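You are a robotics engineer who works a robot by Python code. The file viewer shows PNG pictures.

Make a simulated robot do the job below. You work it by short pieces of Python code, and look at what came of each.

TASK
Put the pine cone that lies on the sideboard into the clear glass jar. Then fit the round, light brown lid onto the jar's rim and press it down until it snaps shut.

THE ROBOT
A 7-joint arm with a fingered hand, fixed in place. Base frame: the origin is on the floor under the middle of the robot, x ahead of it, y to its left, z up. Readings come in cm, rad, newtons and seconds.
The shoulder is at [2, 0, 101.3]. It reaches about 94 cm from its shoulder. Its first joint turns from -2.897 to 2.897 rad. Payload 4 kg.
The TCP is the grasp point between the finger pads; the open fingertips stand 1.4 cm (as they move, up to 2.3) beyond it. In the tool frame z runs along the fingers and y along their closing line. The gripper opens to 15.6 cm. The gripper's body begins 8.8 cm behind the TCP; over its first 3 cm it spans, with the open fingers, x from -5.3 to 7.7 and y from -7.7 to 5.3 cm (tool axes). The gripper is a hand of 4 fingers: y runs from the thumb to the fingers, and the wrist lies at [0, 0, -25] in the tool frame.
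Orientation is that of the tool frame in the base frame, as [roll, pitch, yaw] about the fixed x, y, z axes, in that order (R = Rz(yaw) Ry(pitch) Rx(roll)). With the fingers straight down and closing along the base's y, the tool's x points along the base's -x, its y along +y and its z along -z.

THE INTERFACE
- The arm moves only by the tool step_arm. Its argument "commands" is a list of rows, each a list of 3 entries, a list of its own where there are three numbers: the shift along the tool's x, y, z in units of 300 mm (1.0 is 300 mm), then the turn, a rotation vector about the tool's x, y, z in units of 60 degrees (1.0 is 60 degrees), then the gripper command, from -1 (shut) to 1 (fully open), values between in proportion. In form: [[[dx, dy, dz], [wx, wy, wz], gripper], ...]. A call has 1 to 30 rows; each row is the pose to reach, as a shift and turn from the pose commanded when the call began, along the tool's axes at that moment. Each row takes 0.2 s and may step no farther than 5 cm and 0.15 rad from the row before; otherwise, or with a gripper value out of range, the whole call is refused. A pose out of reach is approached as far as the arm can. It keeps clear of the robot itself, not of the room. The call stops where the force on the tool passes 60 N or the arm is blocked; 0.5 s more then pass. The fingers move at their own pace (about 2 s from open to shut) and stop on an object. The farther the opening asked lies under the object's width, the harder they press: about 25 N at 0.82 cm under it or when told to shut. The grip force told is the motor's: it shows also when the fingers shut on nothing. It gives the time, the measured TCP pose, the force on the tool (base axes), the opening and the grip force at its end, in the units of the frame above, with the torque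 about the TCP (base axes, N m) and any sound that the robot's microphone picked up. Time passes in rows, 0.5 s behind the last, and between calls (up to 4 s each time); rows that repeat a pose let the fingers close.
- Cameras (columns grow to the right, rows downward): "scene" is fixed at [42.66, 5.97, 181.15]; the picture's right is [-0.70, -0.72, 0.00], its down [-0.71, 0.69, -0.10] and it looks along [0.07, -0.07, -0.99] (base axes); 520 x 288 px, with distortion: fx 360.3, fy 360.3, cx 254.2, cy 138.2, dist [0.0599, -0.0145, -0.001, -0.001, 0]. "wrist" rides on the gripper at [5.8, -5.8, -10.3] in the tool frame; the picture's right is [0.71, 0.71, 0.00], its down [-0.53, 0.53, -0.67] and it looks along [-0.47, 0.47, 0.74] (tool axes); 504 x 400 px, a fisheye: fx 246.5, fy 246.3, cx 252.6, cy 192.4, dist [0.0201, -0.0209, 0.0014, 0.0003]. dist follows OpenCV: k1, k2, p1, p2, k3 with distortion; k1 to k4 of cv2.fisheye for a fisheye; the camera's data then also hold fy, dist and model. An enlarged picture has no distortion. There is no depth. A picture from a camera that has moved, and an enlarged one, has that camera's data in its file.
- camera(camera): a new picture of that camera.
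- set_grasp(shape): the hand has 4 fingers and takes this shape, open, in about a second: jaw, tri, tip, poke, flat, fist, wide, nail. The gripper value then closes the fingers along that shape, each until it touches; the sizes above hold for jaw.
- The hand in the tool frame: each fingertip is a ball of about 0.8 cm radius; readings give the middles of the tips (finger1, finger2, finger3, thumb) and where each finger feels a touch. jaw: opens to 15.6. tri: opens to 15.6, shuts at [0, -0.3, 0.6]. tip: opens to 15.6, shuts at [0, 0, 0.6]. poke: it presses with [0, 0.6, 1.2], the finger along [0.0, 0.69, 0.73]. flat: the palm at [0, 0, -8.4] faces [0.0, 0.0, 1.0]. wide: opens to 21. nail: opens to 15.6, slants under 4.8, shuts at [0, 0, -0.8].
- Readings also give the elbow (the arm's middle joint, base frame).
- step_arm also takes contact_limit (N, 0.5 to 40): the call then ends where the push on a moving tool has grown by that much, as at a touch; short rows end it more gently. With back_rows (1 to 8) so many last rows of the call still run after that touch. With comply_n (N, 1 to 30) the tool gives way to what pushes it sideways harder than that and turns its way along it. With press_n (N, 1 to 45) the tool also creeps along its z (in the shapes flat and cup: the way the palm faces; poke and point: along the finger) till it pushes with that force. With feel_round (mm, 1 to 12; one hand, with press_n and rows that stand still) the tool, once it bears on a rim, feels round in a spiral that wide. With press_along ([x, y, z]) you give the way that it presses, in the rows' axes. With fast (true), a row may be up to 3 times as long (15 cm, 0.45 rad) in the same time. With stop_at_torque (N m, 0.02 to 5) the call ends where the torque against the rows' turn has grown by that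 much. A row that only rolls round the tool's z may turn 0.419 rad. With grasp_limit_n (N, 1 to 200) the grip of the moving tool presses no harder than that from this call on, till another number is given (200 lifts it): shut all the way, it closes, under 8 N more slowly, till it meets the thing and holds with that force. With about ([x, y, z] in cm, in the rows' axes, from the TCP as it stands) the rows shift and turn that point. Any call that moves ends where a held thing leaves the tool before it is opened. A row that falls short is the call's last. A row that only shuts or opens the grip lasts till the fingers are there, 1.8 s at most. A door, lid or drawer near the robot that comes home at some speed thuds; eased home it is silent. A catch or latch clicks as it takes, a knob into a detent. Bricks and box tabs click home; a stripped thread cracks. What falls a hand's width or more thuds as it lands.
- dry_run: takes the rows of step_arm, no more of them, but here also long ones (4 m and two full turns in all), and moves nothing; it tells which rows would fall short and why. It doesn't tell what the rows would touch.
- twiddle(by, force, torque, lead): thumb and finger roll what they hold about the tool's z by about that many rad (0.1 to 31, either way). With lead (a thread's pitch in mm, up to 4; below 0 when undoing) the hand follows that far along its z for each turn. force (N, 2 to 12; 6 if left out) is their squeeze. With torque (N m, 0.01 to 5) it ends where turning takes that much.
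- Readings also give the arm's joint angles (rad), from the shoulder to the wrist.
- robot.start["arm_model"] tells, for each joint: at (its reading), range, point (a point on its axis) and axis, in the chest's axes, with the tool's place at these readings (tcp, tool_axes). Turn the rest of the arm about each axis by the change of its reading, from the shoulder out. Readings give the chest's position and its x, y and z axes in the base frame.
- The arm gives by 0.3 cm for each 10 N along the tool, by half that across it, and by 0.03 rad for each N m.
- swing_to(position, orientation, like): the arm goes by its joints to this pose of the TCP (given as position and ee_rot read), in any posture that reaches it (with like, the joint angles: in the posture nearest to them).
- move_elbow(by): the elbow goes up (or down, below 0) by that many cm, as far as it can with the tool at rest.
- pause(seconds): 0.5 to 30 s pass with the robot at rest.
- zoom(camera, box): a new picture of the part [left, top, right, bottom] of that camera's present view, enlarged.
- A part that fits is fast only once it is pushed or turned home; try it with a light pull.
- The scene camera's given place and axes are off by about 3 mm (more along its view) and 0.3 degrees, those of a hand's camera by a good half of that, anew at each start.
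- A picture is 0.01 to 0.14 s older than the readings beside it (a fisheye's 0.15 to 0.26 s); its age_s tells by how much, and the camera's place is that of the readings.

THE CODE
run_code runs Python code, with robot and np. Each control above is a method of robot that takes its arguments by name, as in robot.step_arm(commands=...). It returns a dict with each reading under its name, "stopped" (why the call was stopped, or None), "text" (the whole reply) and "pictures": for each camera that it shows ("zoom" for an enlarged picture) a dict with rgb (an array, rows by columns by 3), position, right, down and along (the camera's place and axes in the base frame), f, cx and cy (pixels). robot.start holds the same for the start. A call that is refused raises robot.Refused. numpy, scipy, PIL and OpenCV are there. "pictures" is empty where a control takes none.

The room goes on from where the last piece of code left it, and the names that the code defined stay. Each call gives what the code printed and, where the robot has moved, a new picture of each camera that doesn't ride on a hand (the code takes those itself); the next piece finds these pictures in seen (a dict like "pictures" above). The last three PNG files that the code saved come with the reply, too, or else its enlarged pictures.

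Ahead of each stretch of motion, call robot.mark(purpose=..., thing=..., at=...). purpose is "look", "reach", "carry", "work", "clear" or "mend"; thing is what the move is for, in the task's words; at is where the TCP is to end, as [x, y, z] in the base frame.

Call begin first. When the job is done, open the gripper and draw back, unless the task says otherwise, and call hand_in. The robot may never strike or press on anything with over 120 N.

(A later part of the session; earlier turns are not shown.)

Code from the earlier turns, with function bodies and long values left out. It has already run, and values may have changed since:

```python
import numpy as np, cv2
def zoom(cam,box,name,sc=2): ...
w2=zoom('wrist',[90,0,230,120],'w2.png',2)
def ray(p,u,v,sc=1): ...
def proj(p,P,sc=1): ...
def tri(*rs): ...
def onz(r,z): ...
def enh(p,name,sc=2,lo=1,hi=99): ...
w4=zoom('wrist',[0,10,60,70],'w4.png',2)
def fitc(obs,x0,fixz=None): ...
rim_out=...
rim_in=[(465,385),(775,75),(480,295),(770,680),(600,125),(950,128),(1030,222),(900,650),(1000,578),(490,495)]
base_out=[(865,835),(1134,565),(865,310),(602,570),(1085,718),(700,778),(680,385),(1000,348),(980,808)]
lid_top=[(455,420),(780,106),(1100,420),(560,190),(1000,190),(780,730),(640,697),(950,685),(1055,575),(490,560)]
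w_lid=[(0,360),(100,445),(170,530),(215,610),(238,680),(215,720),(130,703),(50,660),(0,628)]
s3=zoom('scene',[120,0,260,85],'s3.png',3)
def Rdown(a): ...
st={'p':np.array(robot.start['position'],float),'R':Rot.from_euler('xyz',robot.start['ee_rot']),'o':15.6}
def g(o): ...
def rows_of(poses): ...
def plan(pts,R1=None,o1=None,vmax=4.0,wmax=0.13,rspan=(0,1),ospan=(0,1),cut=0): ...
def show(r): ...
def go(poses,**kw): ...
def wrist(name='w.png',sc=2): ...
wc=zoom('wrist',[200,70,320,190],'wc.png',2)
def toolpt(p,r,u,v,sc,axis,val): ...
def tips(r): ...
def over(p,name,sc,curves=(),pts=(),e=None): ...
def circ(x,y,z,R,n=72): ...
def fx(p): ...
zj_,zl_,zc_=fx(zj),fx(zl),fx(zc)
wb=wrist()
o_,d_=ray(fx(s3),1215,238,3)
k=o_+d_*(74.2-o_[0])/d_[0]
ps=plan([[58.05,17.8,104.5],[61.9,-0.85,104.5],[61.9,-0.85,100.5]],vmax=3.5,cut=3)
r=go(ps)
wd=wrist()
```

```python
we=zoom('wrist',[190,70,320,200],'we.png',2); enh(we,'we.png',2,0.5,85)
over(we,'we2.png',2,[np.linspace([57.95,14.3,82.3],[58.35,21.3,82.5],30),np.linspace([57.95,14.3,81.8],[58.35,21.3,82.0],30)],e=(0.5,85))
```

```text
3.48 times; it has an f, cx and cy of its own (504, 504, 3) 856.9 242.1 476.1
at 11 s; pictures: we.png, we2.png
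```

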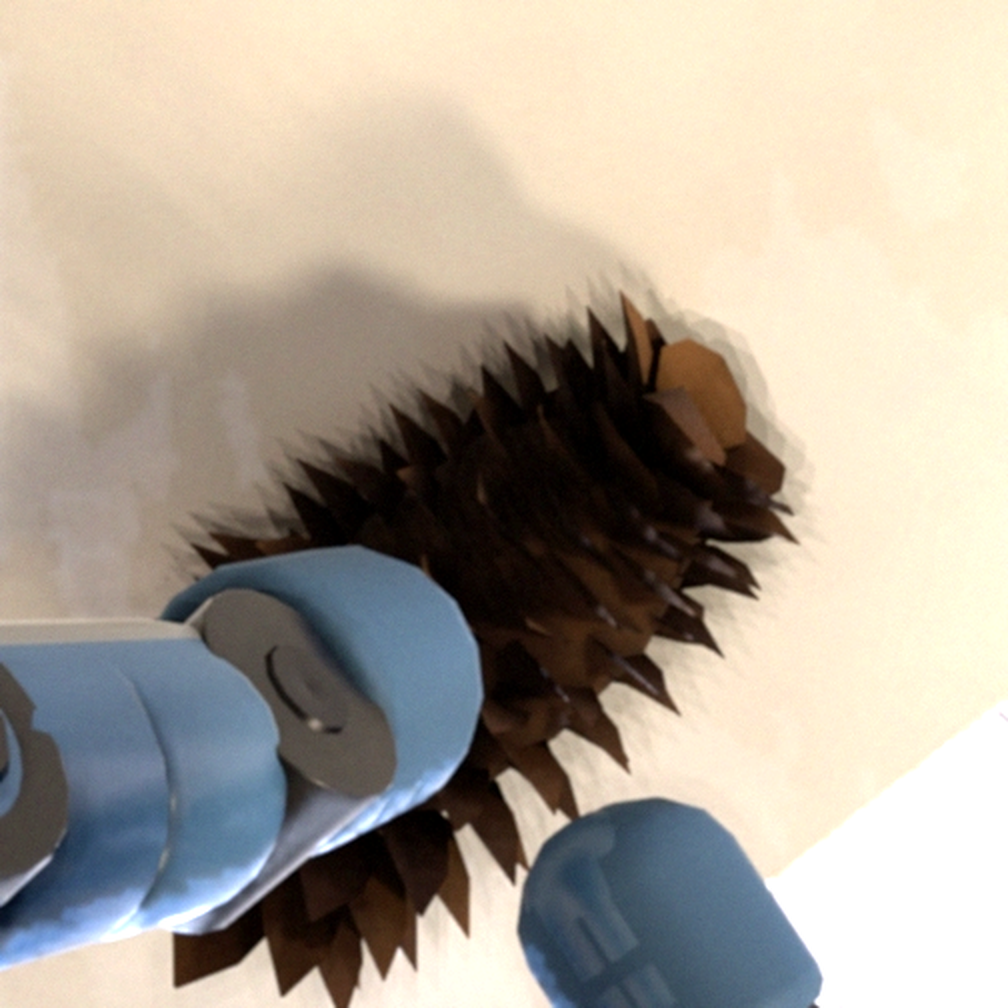

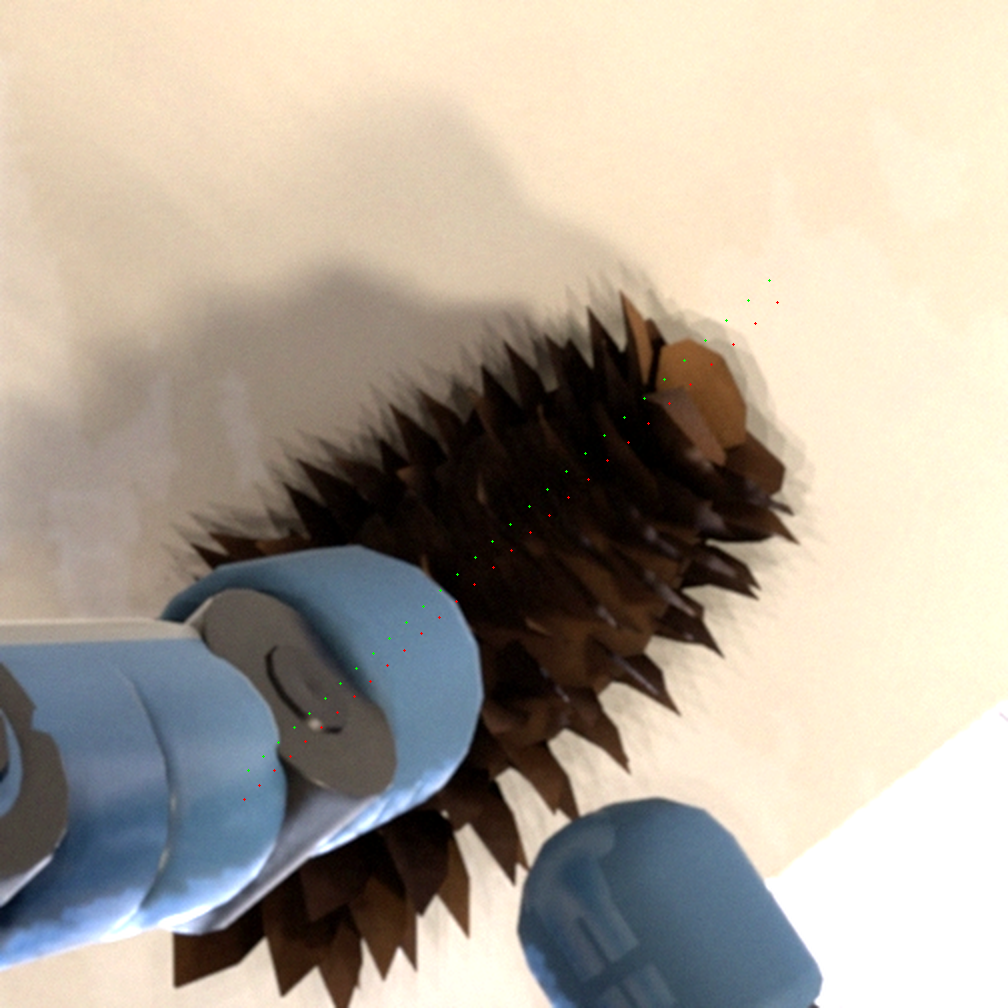

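```python
for z in (81.5,82): print(z,[onz(ray(we,*q,2),z).round(2)[:2] for q in [(700,385),(390,403),(680,713),(192,545),(345,1008)]], onz(ray(wb,598,265,2),z).round(2))
robot.mark(purpose='mend',thing='pine cone',at=[58.4,19.2,82.1])
p1=np.array([58.3,19.0,85.6])
ps=[(st['p']+(p1-st['p'])*t,st['R'],6.6) for t in (0.15,0.4,0.7,0.9,1.0)]
r=go(ps)
wf=zoom('wrist',[180,80,320,220],'wf.png',2); enh(wf,'wf.png',2,0.5,85)
```

```text
81.5 [array([57.61, 15.42]), array([59.64, 17.41]), array([55.19, 18.05]), array([60.18, 19.8 ]), array([55.2 , 23.76])] [57.75 14.79 81.5 ]
82 [array([57.81, 15.3 ]), array([59.76, 17.22]), array([55.47, 17.84]), array([60.29, 19.53]), array([55.47, 23.36])] [58.   14.66 82.  ]
time_s: 12.5
position: [58.38, 19.01, 85.47]
ee_rot: [3.138, 0.0, -1.636]
force: [0.2, 0.0, 0.0]
torque: [-0.01, -0.04, -0.03]
opening: 6.53
gripper_force: 0.1
shape: tip
fingertips: [[11.5, 0.0, -1.19], [-0.07, 4.09, 0.7], [-11.48, 0.0, -1.05], [0.01, -4.13, 0.66]]
joint angles: [0.295, 1.105, 1.197, 1.255, 2.138, -1.401, 0.887]
elbow: [31.37, -5.59, 114.66]
joints allow a turn about the tool's z of: [2.269, -4.014]
chest position: [0.05, -0.01, 101.27]
chest axes: [[1.0, 0.0, 0.0], [0.0, 1.0, 0.0], [0.0, 0.0, 1.0]]
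3.26 times; it has an f, cx and cy of its own (504, 504, 3) 803.7 261.8 408.1
at 12 s; pictures: scene, wf.png
```

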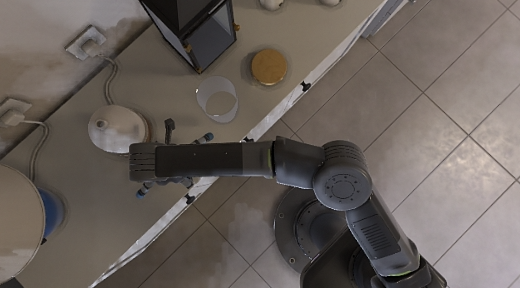

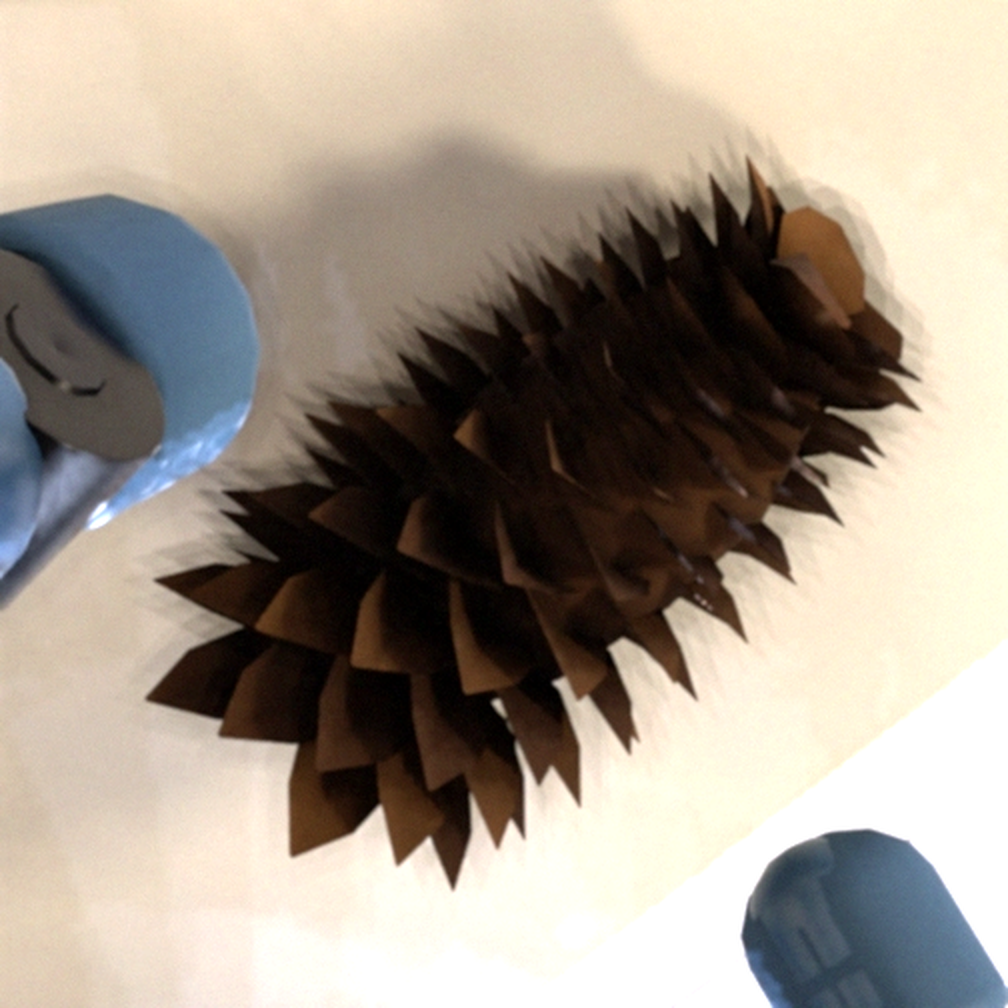

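```python
for z in (79.5,80,80.5): print(z,[onz(ray(wf,*q,2),z).round(2)[:2] for q in [(700,872),(1007,652)]],[onz(ray(wc,*q,2),z).round(2)[:2] for q in [(556,1007),(1007,622)]],[onz(ray(w2,*q,2),z).round(2)[:2] for q in [(330,540),(620,780)]])
for a,b in [((748,156),(622,290)),((920,410),(798,543)),((843,525),(723,657)),((746,642),(630,772)),((290,857),(175,988)),((598,233),(483,363))]:
    print(tri(ray(wf,*a,2),ray(we,*b,2)))
Lp=[(748,156),(628,208),(510,272),(415,327),(305,413),(222,491),(154,580)]
Rp=[(920,410),(843,525),(795,584),(746,642),(696,700),(580,806),(453,890)]
for a,b in zip(Lp,Rp):
    o,d1=ray(wf,*a,2); _,d2=ray(wf,*b,2); m=(d1+d2)/np.linalg.norm(d1+d2); h=np.arccos(d1@d2)/2
    for z in (81.8,):
        c=onz((o,m),z); print(c.round(2), round(np.linalg.norm(c-o)*np.sin(h),2))
```

```text
79.5 [array([51.69, 22.92]), array([51.52, 17.77])] [array([51.51, 24.68]), array([51.47, 16.29])] [array([52.15, 10.44]), array([52.13, 21.28])]
80 [array([52.06, 22.61]), array([51.9 , 17.62])] [array([51.83, 24.37]), array([51.78, 16.18])] [array([51.9 , 10.62]), array([51.88, 21.34])]
80.5 [array([52.44, 22.29]), array([52.28, 17.47])] [array([52.14, 24.06]), array([52.1 , 16.07])] [array([51.66, 10.8 ]), array([51.64, 21.39])]
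(array([57.87, 15.94, 78.43]), [0.08, 0.08])
(array([54.7 , 16.46, 79.3 ]), [0.09, 0.09])
(array([54.44, 17.89, 79.68]), [0.08, 0.08])
(array([54.07, 19.79, 79.62]), [0.07, 0.07])
(array([56.31, 26.14, 79.92]), [0.06, 0.06])
(array([57.99, 18.03, 76.77]), [0.08, 0.08])
[57.69 15.58 81.8 ] 1.34
[57.76 16.71 81.8 ] 1.74
[57.9  17.66 81.8 ] 1.98
[58.   18.56 81.8 ] 2.19
[58.05 19.69 81.8 ] 2.41
[58.09 21.26 81.8 ] 2.47
[58.18 22.89 81.8 ] 2.34
at 12 s; pictures: none, as the robot has not moved
```

```python
ps=plan([[58.0,19.25,83.5],[58.0,19.25,82.0]],Rdown(-96),6.6,vmax=1.2,rspan=(0,0.6),cut=2)
r=go(ps)
r=go([(st['p'],st['R'],0.0)]*2,grasp_limit_n=12)
wb=wrist()
wg=zoom('wrist',[170,100,330,260],'wg.png',2); enh(wg,'wg.png',2,0.5,85)
```

```text
time_s: 13.8
position: [58.04, 19.23, 81.95]
ee_rot: [3.14, -0.003, -1.672]
force: [0.0, -0.4, 0.9]
torque: [-0.02, 0.0, 0.04]
opening: 6.53
gripper_force: 0.0
shape: tip
fingertips: [[11.5, 0.0, -1.19], [-0.07, 4.09, 0.7], [-11.48, 0.0, -1.05], [0.01, -4.13, 0.66]]
joint angles: [0.291, 1.14, 1.159, 1.293, 2.115, -1.337, 0.946]
elbow: [31.85, -5.65, 113.91]
joints allow a turn about the tool's z of: [2.269, -4.014]
chest position: [0.05, -0.01, 101.27]
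chest axes: [[1.0, 0.0, 0.0], [0.0, 1.0, 0.0], [0.0, 0.0, 1.0]]
time_s: 16.3
position: [58.03, 19.21, 81.93]
ee_rot: [3.138, -0.003, -1.672]
force: [0.1, 0.6, 0.1]
mean force: [0.0, -0.06, -0.07]
torque: [0.0, 0.0, 0.01]
opening: 3.38
gripper_force: 12.1
shape: tip
fingertips: [[10.01, -0.12, 0.01], [0.05, 2.42, 0.58], [-10.11, -0.01, -0.03], [0.01, -2.26, 0.56]]
touch: [-, [-0.18, 1.95, 0.51], -, [-0.17, -1.78, 0.63]]
joint angles: [0.291, 1.14, 1.159, 1.293, 2.115, -1.335, 0.946]
elbow: [31.85, -5.65, 113.91]
joints allow a turn about the tool's z of: [2.269, -4.014]
chest position: [0.05, -0.01, 101.27]
chest axes: [[1.0, 0.0, 0.0], [0.0, 1.0, 0.0], [0.0, 0.0, 1.0]]
2.90 times; it has an f, cx and cy of its own (504, 504, 3) 715.1 260.6 293.3
at 16 s; pictures: scene, w.png, wg.png
```

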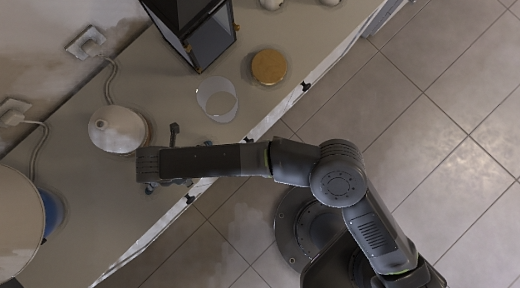

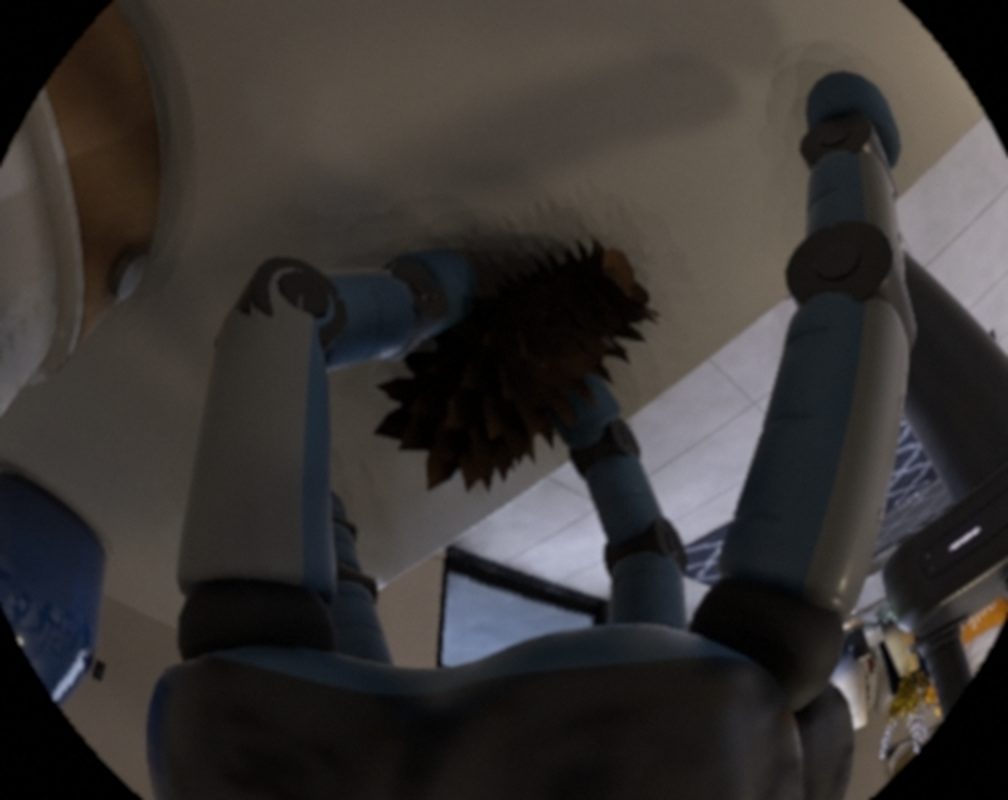

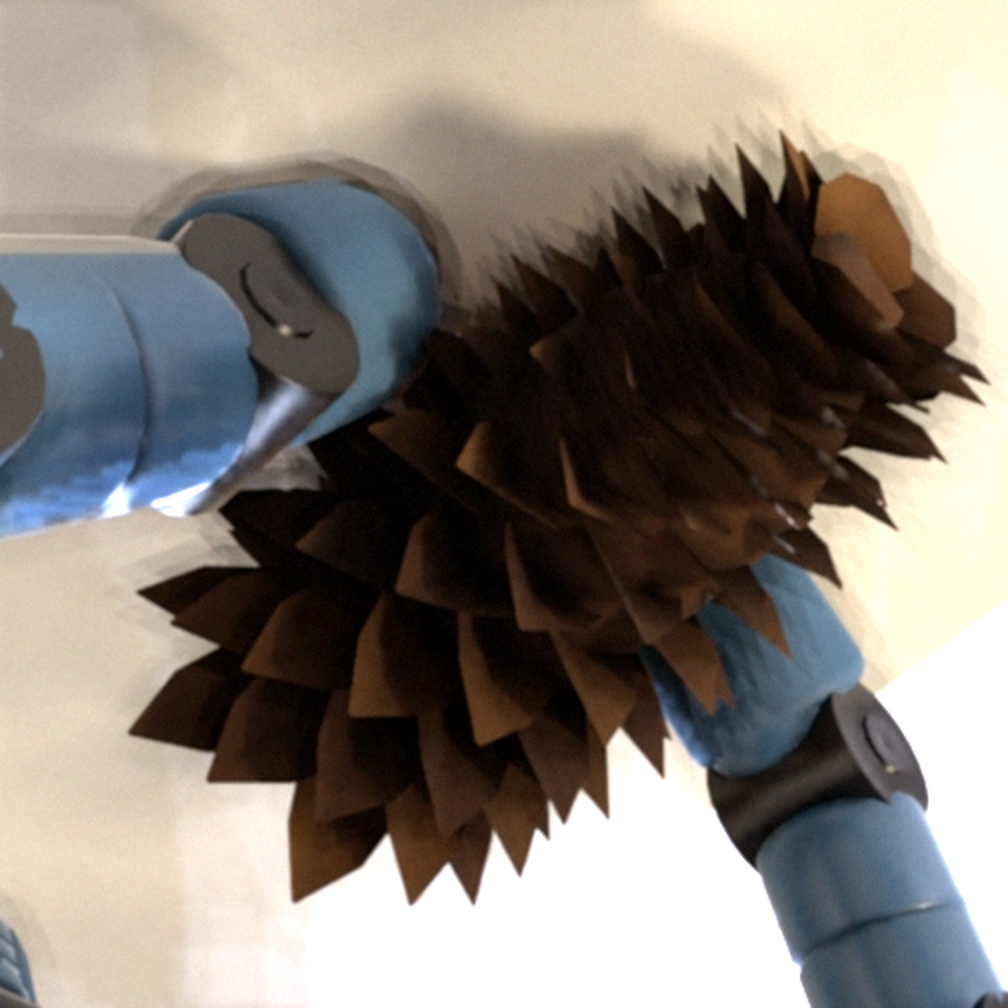

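```python
robot.mark(purpose='carry',thing='pine cone',at=[62.05,-0.85,95.5])
ps=plan([[58.0,19.25,104.5],[61.9,-0.75,104.5],[61.9,-0.75,100.0]],vmax=3.0,cut=3)
r=go(ps)
wd=wrist()
over(wd,'w.png',2,[circ(62.1,-0.85,96,4.95),circ(62.1,-0.85,80,4.88)])
```

```text
time_s: 20.5
position: [61.84, -0.79, 100.03]
ee_rot: [-3.141, -0.004, -1.676]
force: [0.0, -0.2, 0.2]
torque: [-0.02, 0.05, 0.01]
opening: 3.38
gripper_force: 11.8
shape: tip
fingertips: [[8.94, 0.05, 0.48], [0.05, 2.42, 0.58], [-8.9, 0.08, 0.4], [0.01, -2.26, 0.56]]
touch: [-, [-0.03, 1.86, 0.52], -, [-0.05, -1.79, 0.53]]
joint angles: [0.548, 0.97, 1.269, 0.986, 2.222, -1.677, 0.487]
elbow: [27.51, -11.45, 118.77]
joints allow a turn about the tool's z of: [2.618, -3.491]
chest position: [0.05, -0.01, 101.27]
chest axes: [[1.0, 0.0, 0.0], [0.0, 1.0, 0.0], [0.0, 0.0, 1.0]]
at 20 s; pictures: scene, w.png
```

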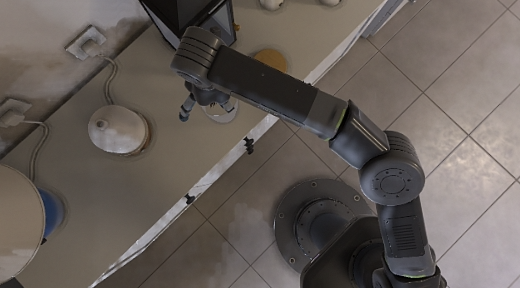

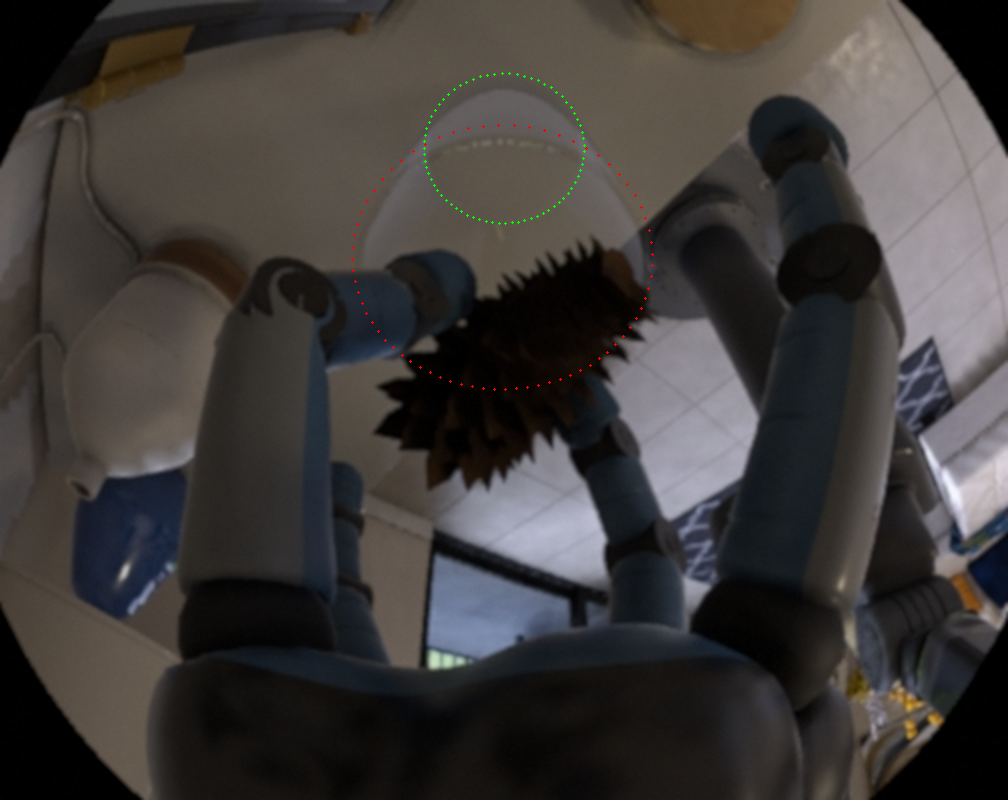

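```python
wh=zoom('wrist',[165,25,340,200],'wh.png',3); enh(wh,'wh.png',3,25,97)
wl=zoom('wrist',[300,0,420,60],'wl.png',2)
```

```text
2.31 times; it has an f, cx and cy of its own (504, 504, 3) 569.4 252.1 484.0
2.29 times; it has an f, cx and cy of its own (504, 504, 3) 565.4 -121.7 781.7
at 20 s; pictures: wh.png, wl.png
```

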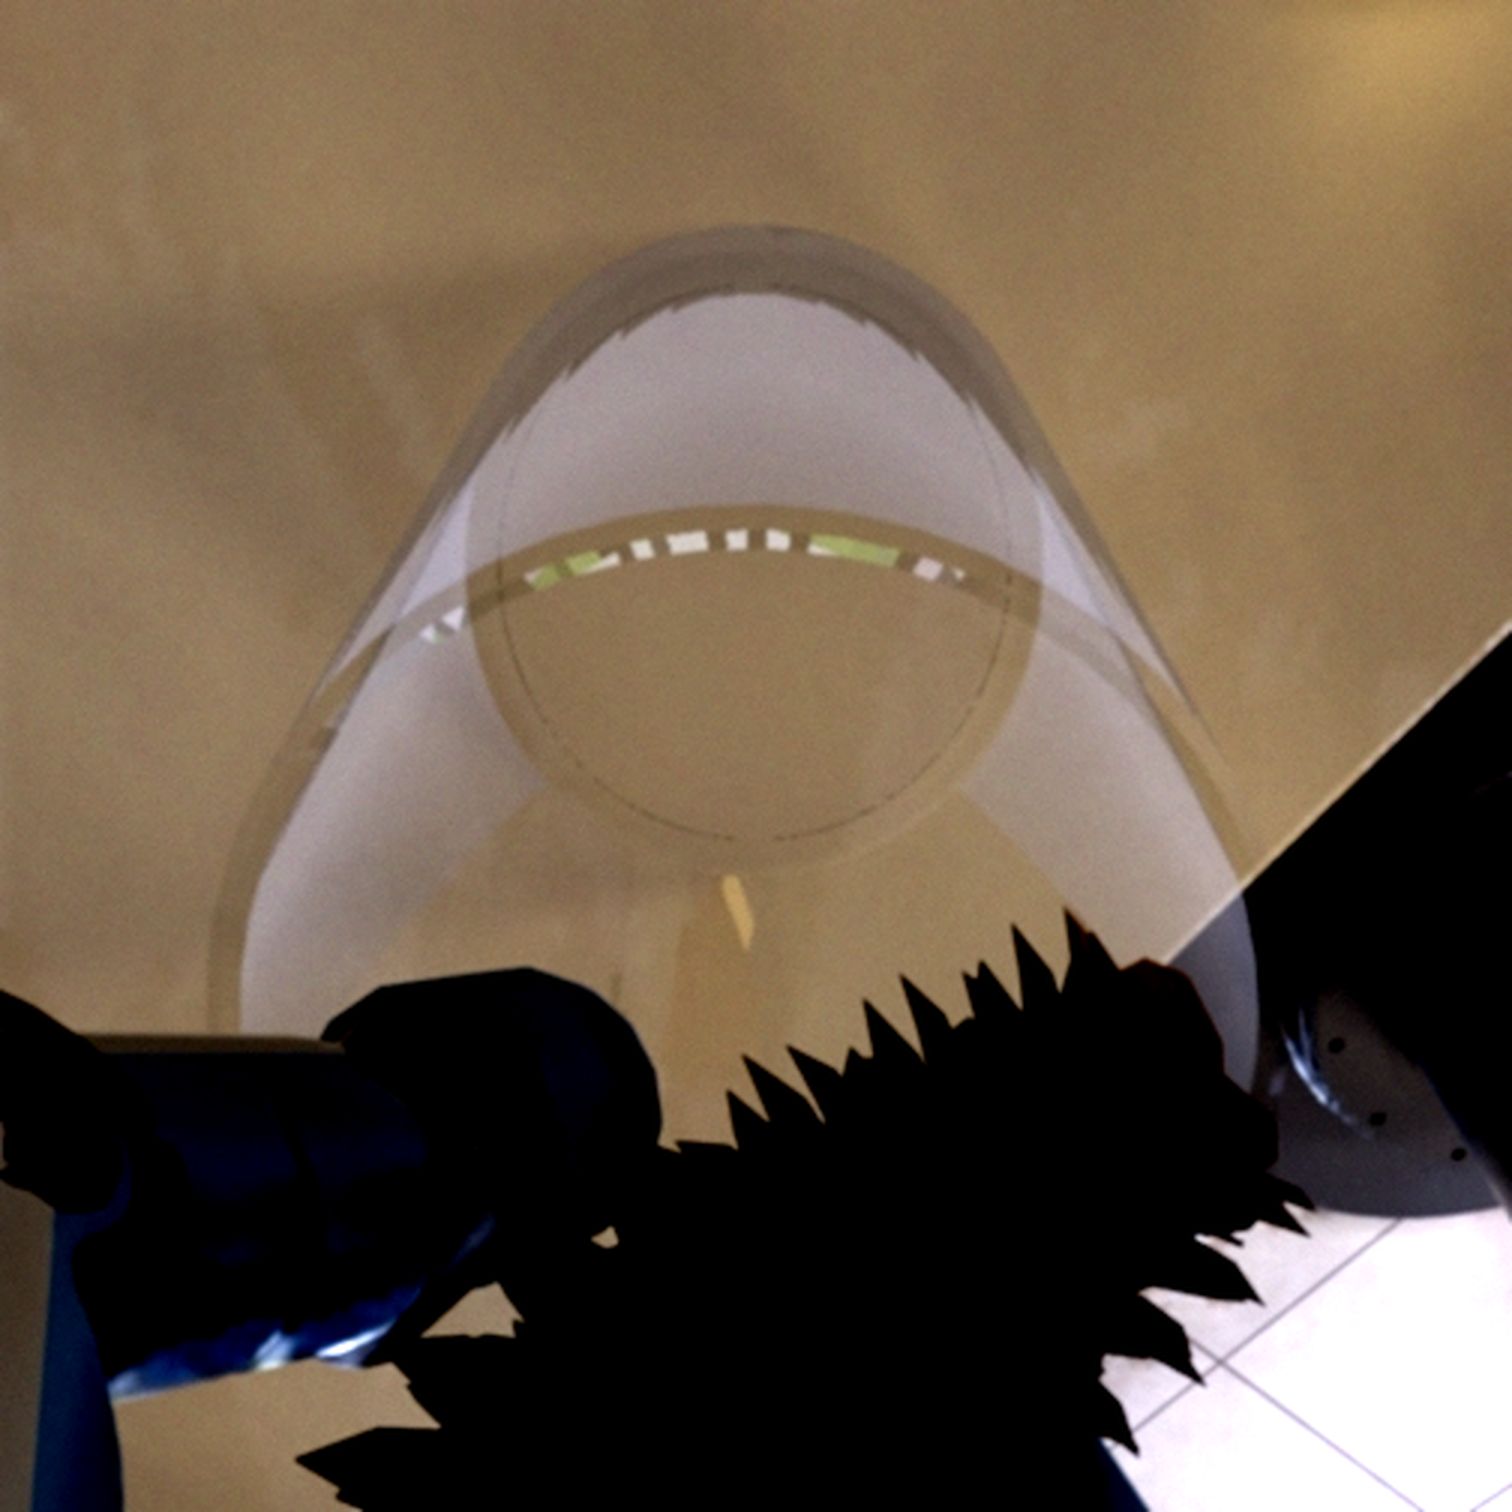

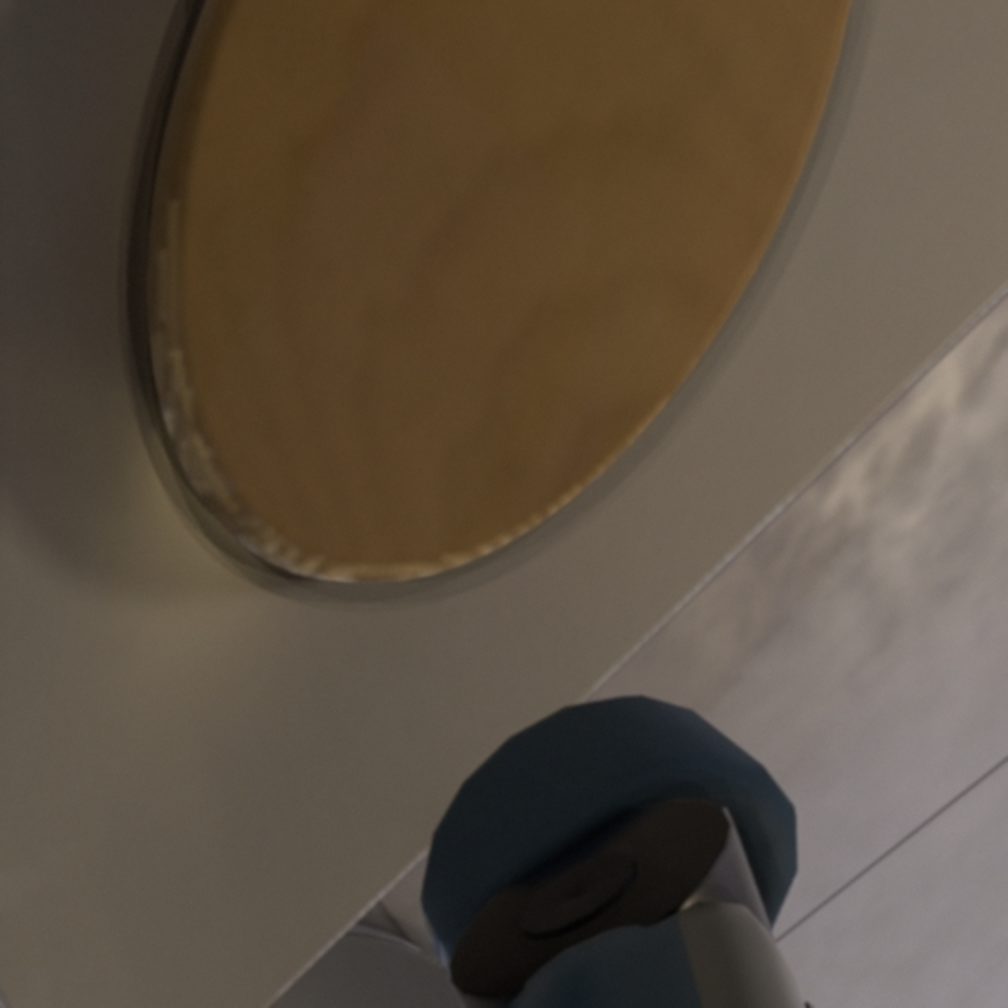

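```python
h_out=[(755,504),(600,525),(900,523),(480,567),(1030,572),(400,620),(1110,625),(205,990),(215,900)]
h_in=[(755,549),(600,570),(900,566),(240,1000),(250,910),(1258,1010),(1245,905)]
h_b=[(760,224),(600,275),(920,272),(468,570),(1043,560),(545,780),(960,787),(760,873)]
h_bi=[(760,287),(499,570),(1010,570),(755,839),(600,782),(900,790)]
zj_bi=[(632,570),(865,342),(870,800),(1093,560),(690,420),(1000,385)]
print('out',fitc([(zj_,3,rim_out),(wh,3,h_out)],[62,0,96,5]))
print('in',fitc([(zj_,3,rim_in),(wh,3,h_in)],[62,0,96,5]))
print('base',fitc([(zj_,3,base_out),(wh,3,h_b)],[62,0,80,5]))
print('basein',fitc([(zj_,3,zj_bi),(wh,3,h_bi)],[62,0,80,5]))
for z in (96,96.5,97,97.5): print(fitc([(wh,3,h_in)],[62,0,96,5],z)[0],fitc([(wh,3,h_out)],[62,0,96,5],z)[0])
for z in (79.5,80,80.5): print(fitc([(wh,3,h_b)],[62,0,96,5],z)[0],fitc([(wh,3,h_bi)],[62,0,96,5],z+.5)[0])
l_top=[(850,0),(800,175),(720,330),(600,470),(480,555),(380,578),(290,555),(210,460),(175,330),(180,150),(212,0)]
print('lid',fitc([(zl_,3,lid_top),(wl,2,l_top),(w4,2,w_lid)],[62,-18,82,5]))
```

```text
out (array([61.95, -0.77, 96.68,  4.96]), array([ 0.03,  0.05,  0.01,  0.03,  0.08,  0.02,  0.04, -0.11, -0.01,
        0.02,  0.01,  0.01,  0.03,  0.02,  0.01,  0.01,  0.02,  0.  ,
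       -0.01, -0.02, -0.13, -0.09,  0.  ]))
in (array([61.99, -0.75, 96.54,  4.67]), array([ 0.04,  0.1 ,  0.01,  0.04,  0.12,  0.11, -0.  ,  0.04,  0.06,
       -0.  , -0.01, -0.02,  0.01, -0.14, -0.1 , -0.14, -0.1 ,  0.  ]))
base (array([61.99, -0.82, 80.05,  4.82]), array([ 0.03,  0.07,  0.08,  0.04,  0.01,  0.04,  0.11,  0.01,  0.01,
       -0.03, -0.07,  0.04, -0.18, -0.17,  0.01,  0.02, -0.02,  0.  ]))
basein (array([62.04, -0.81, 80.21,  4.17]), array([ 0.08,  0.06,  0.09,  0.01,  0.08,  0.05, -0.14, -0.1 , -0.03,
       -0.03, -0.07, -0.01,  0.  ]))
[61.9  -0.64 96.    4.67] [61.85 -0.62 96.    5.02]
[62.08 -0.87 96.5   4.5 ] [62.03 -0.85 96.5   4.84]
[62.26 -1.09 97.    4.34] [62.21 -1.07 97.    4.66]
[62.44 -1.32 97.5   4.17] [62.39 -1.3  97.5   4.48]
[61.88 -0.71 79.5   4.86] [61.95 -0.75 80.    4.13]
[61.96 -0.81 80.    4.78] [62.03 -0.86 80.5   4.06]
[62.05 -0.92 80.5   4.7 ] [62.12 -0.96 81.    3.99]
lid (array([ 61.04, -18.11,  82.09,   5.01]), array([-0.03,  0.15,  0.02,  0.06,  0.16, -0.23, -0.26, -0.15, -0.12,
       -0.11, -0.15, -0.02,  0.08,  0.11,  0.22,  0.21,  0.18,  0.06,
       -0.02, -0.08, -0.04, -0.24,  0.08,  0.1 ,  0.  ,  0.12,  0.11,
       -0.12, -0.13,  0.02,  0.  ]))
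at 20 s; pictures: none, as the robot has not moved
```

```python
ps=plan([[62.0,-0.69,98.5],[62.0,-0.69,95.4]],vmax=1.2,cut=2)
r=go(ps,contact_limit=2.5)
wi=wrist()
```

```text
time_s: 22.9
position: [62.12, -0.64, 96.36]
ee_rot: [-3.141, -0.004, -1.676]
force: [1.0, -0.2, 0.1]
torque: [0.01, 0.03, 0.03]
opening: 3.38
gripper_force: 12.1
shape: tip
fingertips: [[8.94, 0.05, 0.48], [0.05, 2.42, 0.58], [-8.9, 0.08, 0.4], [0.01, -2.26, 0.56]]
touch: [-, [-0.06, 1.89, 0.49], -, [-0.03, -1.84, 0.63]]
joint angles: [0.581, 1.016, 1.286, 1.068, 2.183, -1.616, 0.525]
elbow: [27.61, -12.54, 117.76]
joints allow a turn about the tool's z of: [2.618, -3.491]
chest position: [0.05, -0.01, 101.27]
chest axes: [[1.0, 0.0, 0.0], [0.0, 1.0, 0.0], [0.0, 0.0, 1.0]]
stopped in row 6: the force on the tool changed by as much as was asked; the commanded pose now lies on the row's line, as far along as the tool got
at 23 s; pictures: scene, w.png
```

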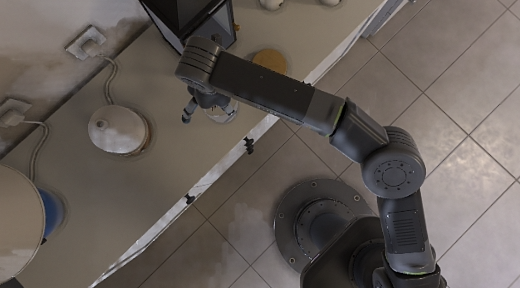

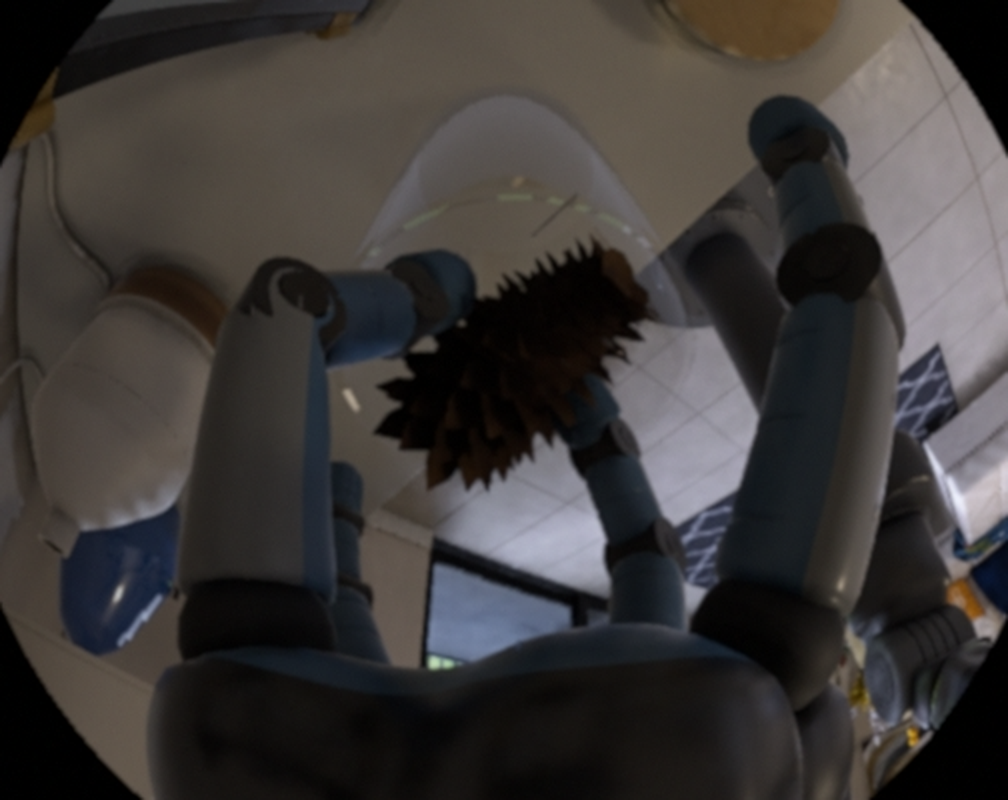

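```python
wj=zoom('wrist',[140,35,365,260],'wj.png',3)
over(wj,'wj.png',3,[circ(61.95,-0.73,96.2,4.95),circ(61.95,-0.73,96.2,4.62),circ(61.95,-0.78,79.8,4.83)],e=(15,97))
sj=zoom('scene',[180,75,250,135],'sj.png',3)
over(fx(sj),'sj.png',3,[circ(61.95,-0.73,96.5,4.95),circ(61.99,-0.82,80.05,4.87)],e=(2,98))
```

```text
1.77 times; it has an f, cx and cy of its own (504, 504, 3) 436.9 252.2 362.2
4.83 times; it has an f, cx and cy of its own (289, 520, 3) 1738.7 448.3 304.0
at 23 s; pictures: wj.png, sj.png
```

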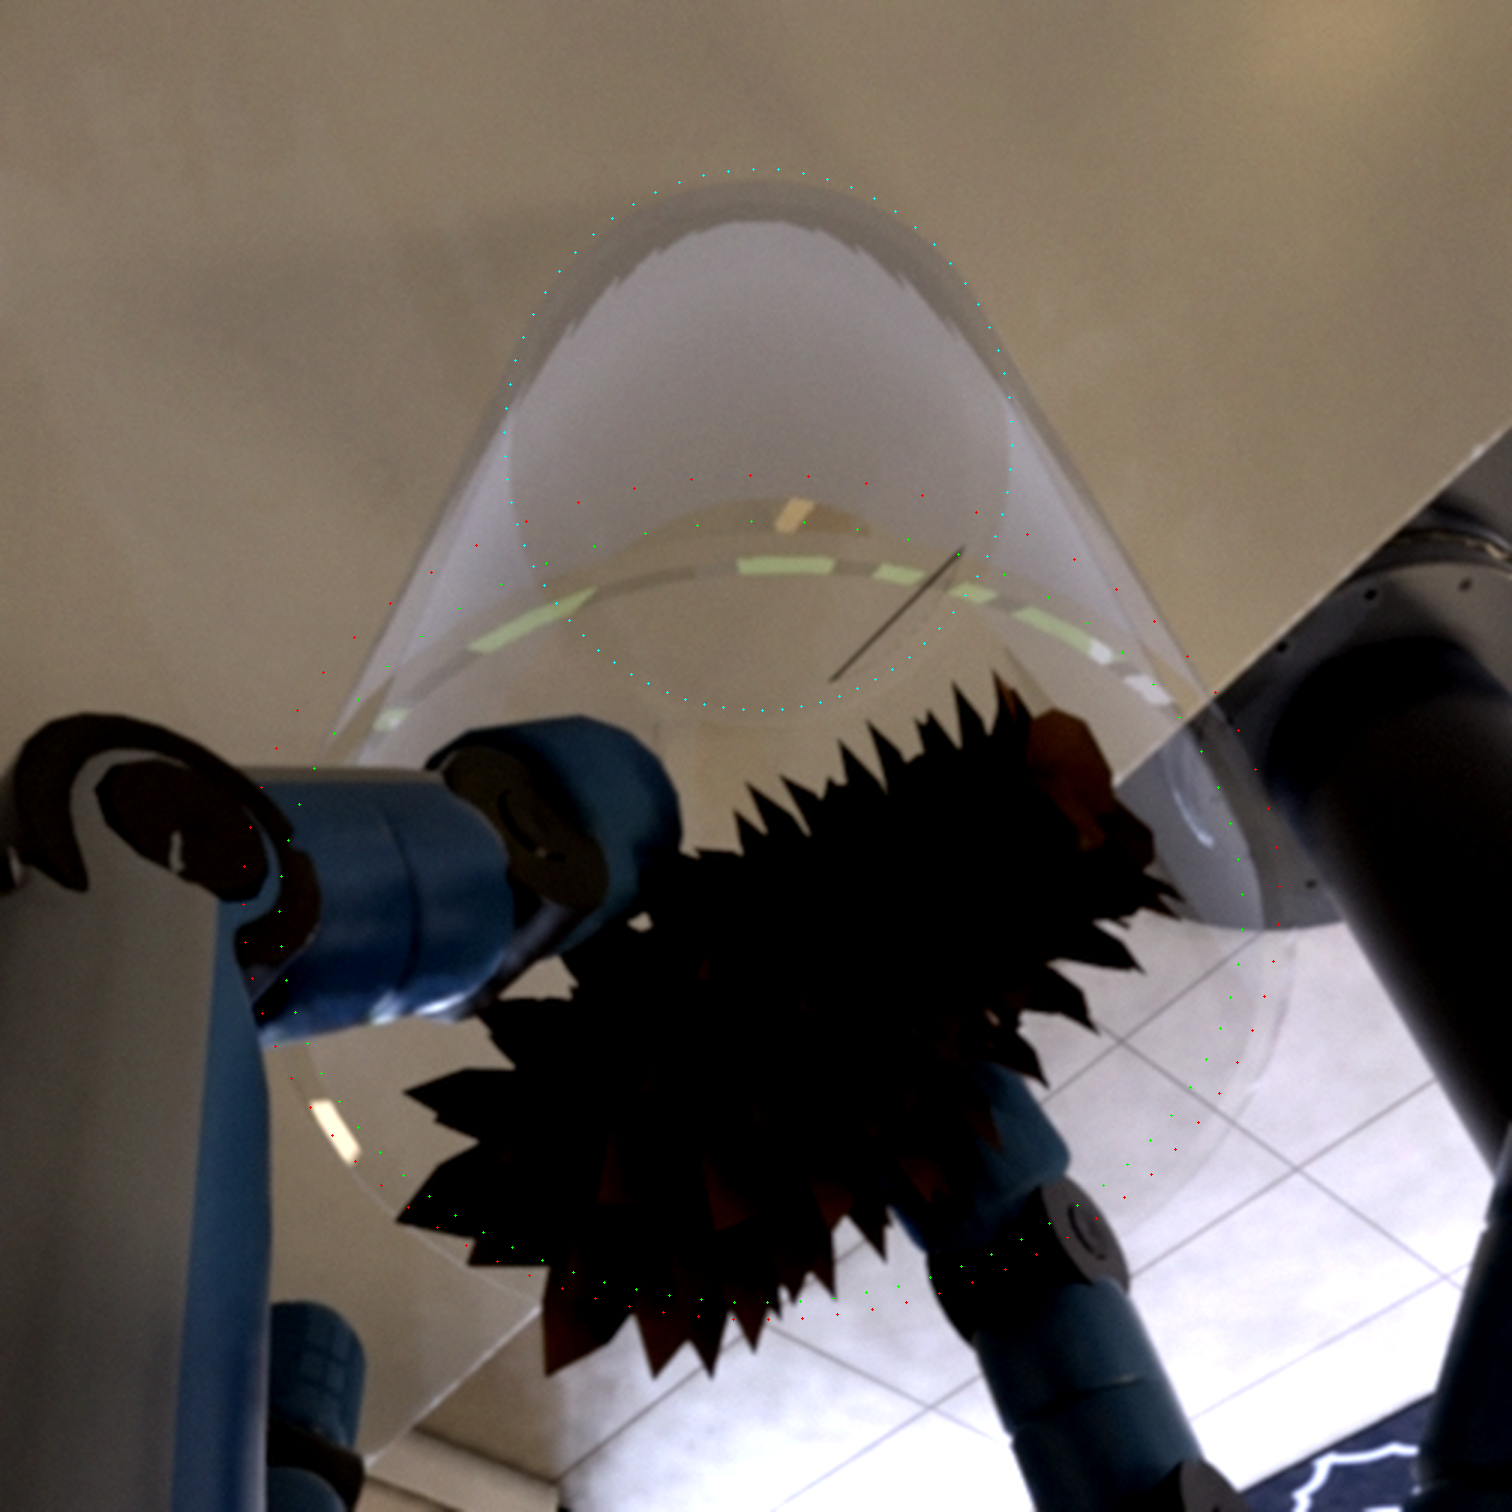

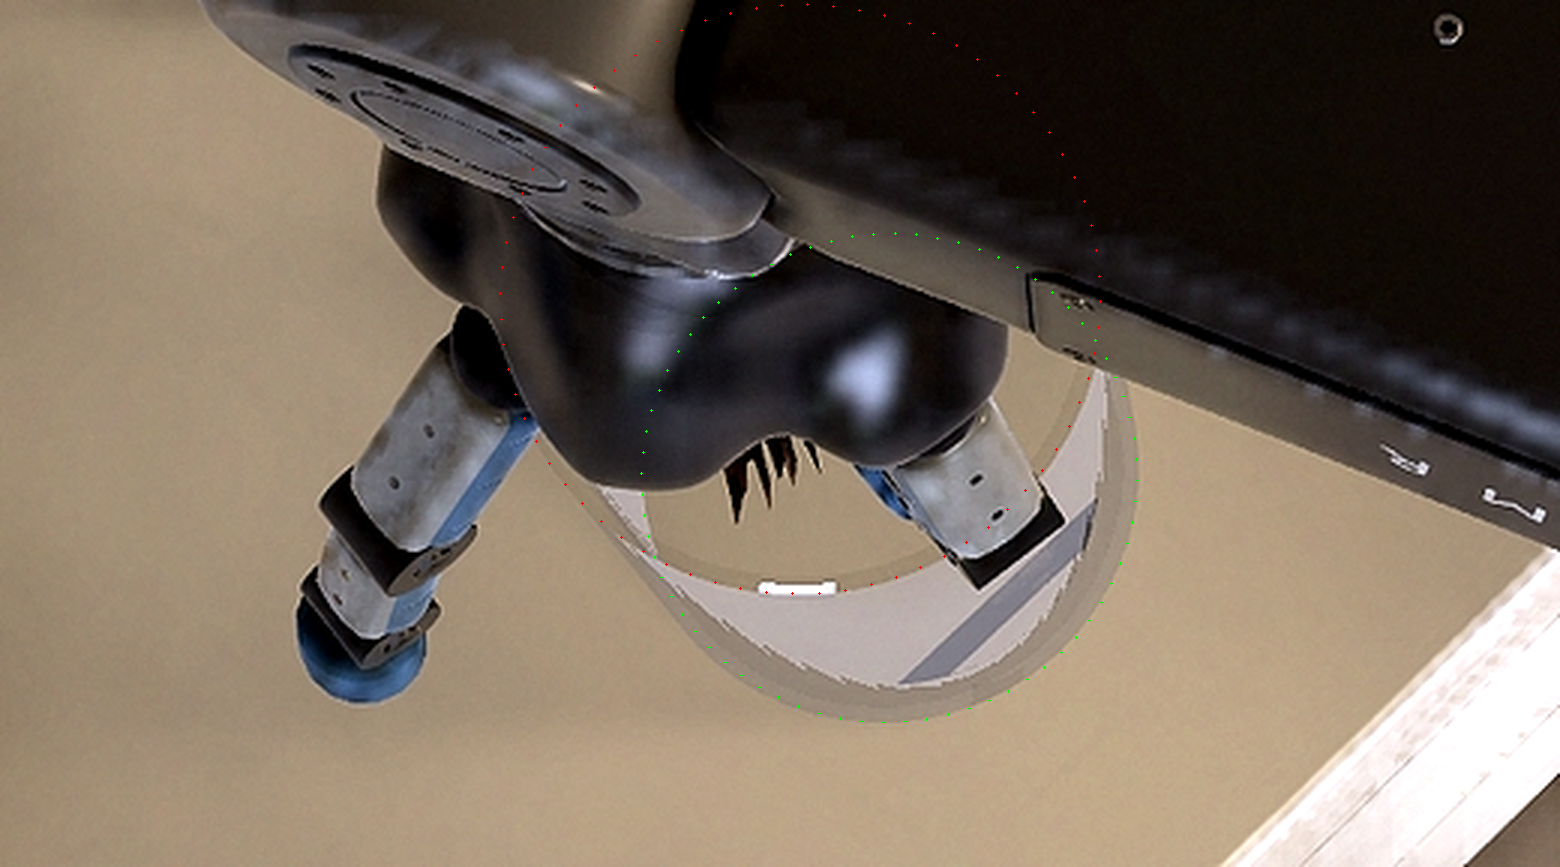

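```python
wj=zoom('wrist',[140,35,365,260],'wj.png',3); enh(wj,'wj.png',3,35,90)
j_in=[(785,574),(900,585),(600,600),(480,650),(1060,643),(1130,688),(330,1100),(360,1155),(1263,915),(1250,850)]
print('in wj+wh',fitc([(wj,3,j_in),(wh,3,h_in)],[62,0,96,5]))
print('in all',fitc([(wj,3,j_in),(wh,3,h_in),(zj_,3,rim_in)],[62,0,96,5]))
for z in (96,96.5,97,97.5): print(fitc([(wj,3,j_in)],[62,0,96,5],z)[0])
print(wj['position'],wh['position'],wj['age_s'])
```

```text
1.77 times; it has an f, cx and cy of its own (504, 504, 3) 436.9 252.2 362.2
in wj+wh (array([62.78, -1.85, 98.49,  3.75]), array([-0.06, -0.05, -0.06, -0.05, -0.04, -0.02, -0.12, -0.08,  0.02,
        0.02,  0.03,  0.04,  0.04,  0.14,  0.14,  0.02,  0.02,  0.  ]))
in all (array([61.91, -0.74, 96.74,  4.61]), array([-0.16, -0.14, -0.17, -0.16, -0.1 , -0.07, -0.22, -0.16,  0.02,
        0.01,  0.15,  0.15,  0.16, -0.06,  0.01, -0.16, -0.08,  0.11,
        0.16,  0.08,  0.07,  0.2 ,  0.16,  0.03,  0.05,  0.07,  0.06,
        0.  ]))
[61.37 -0.29 96.    4.88]
[61.64 -0.61 96.5   4.64]
[61.91 -0.92 97.    4.41]
[62.18 -1.24 97.5   4.18]
[ 67.04  -6.92 106.4 ] [ 66.96  -7.02 110.13] 0.242
at 23 s; pictures: wj.png
```

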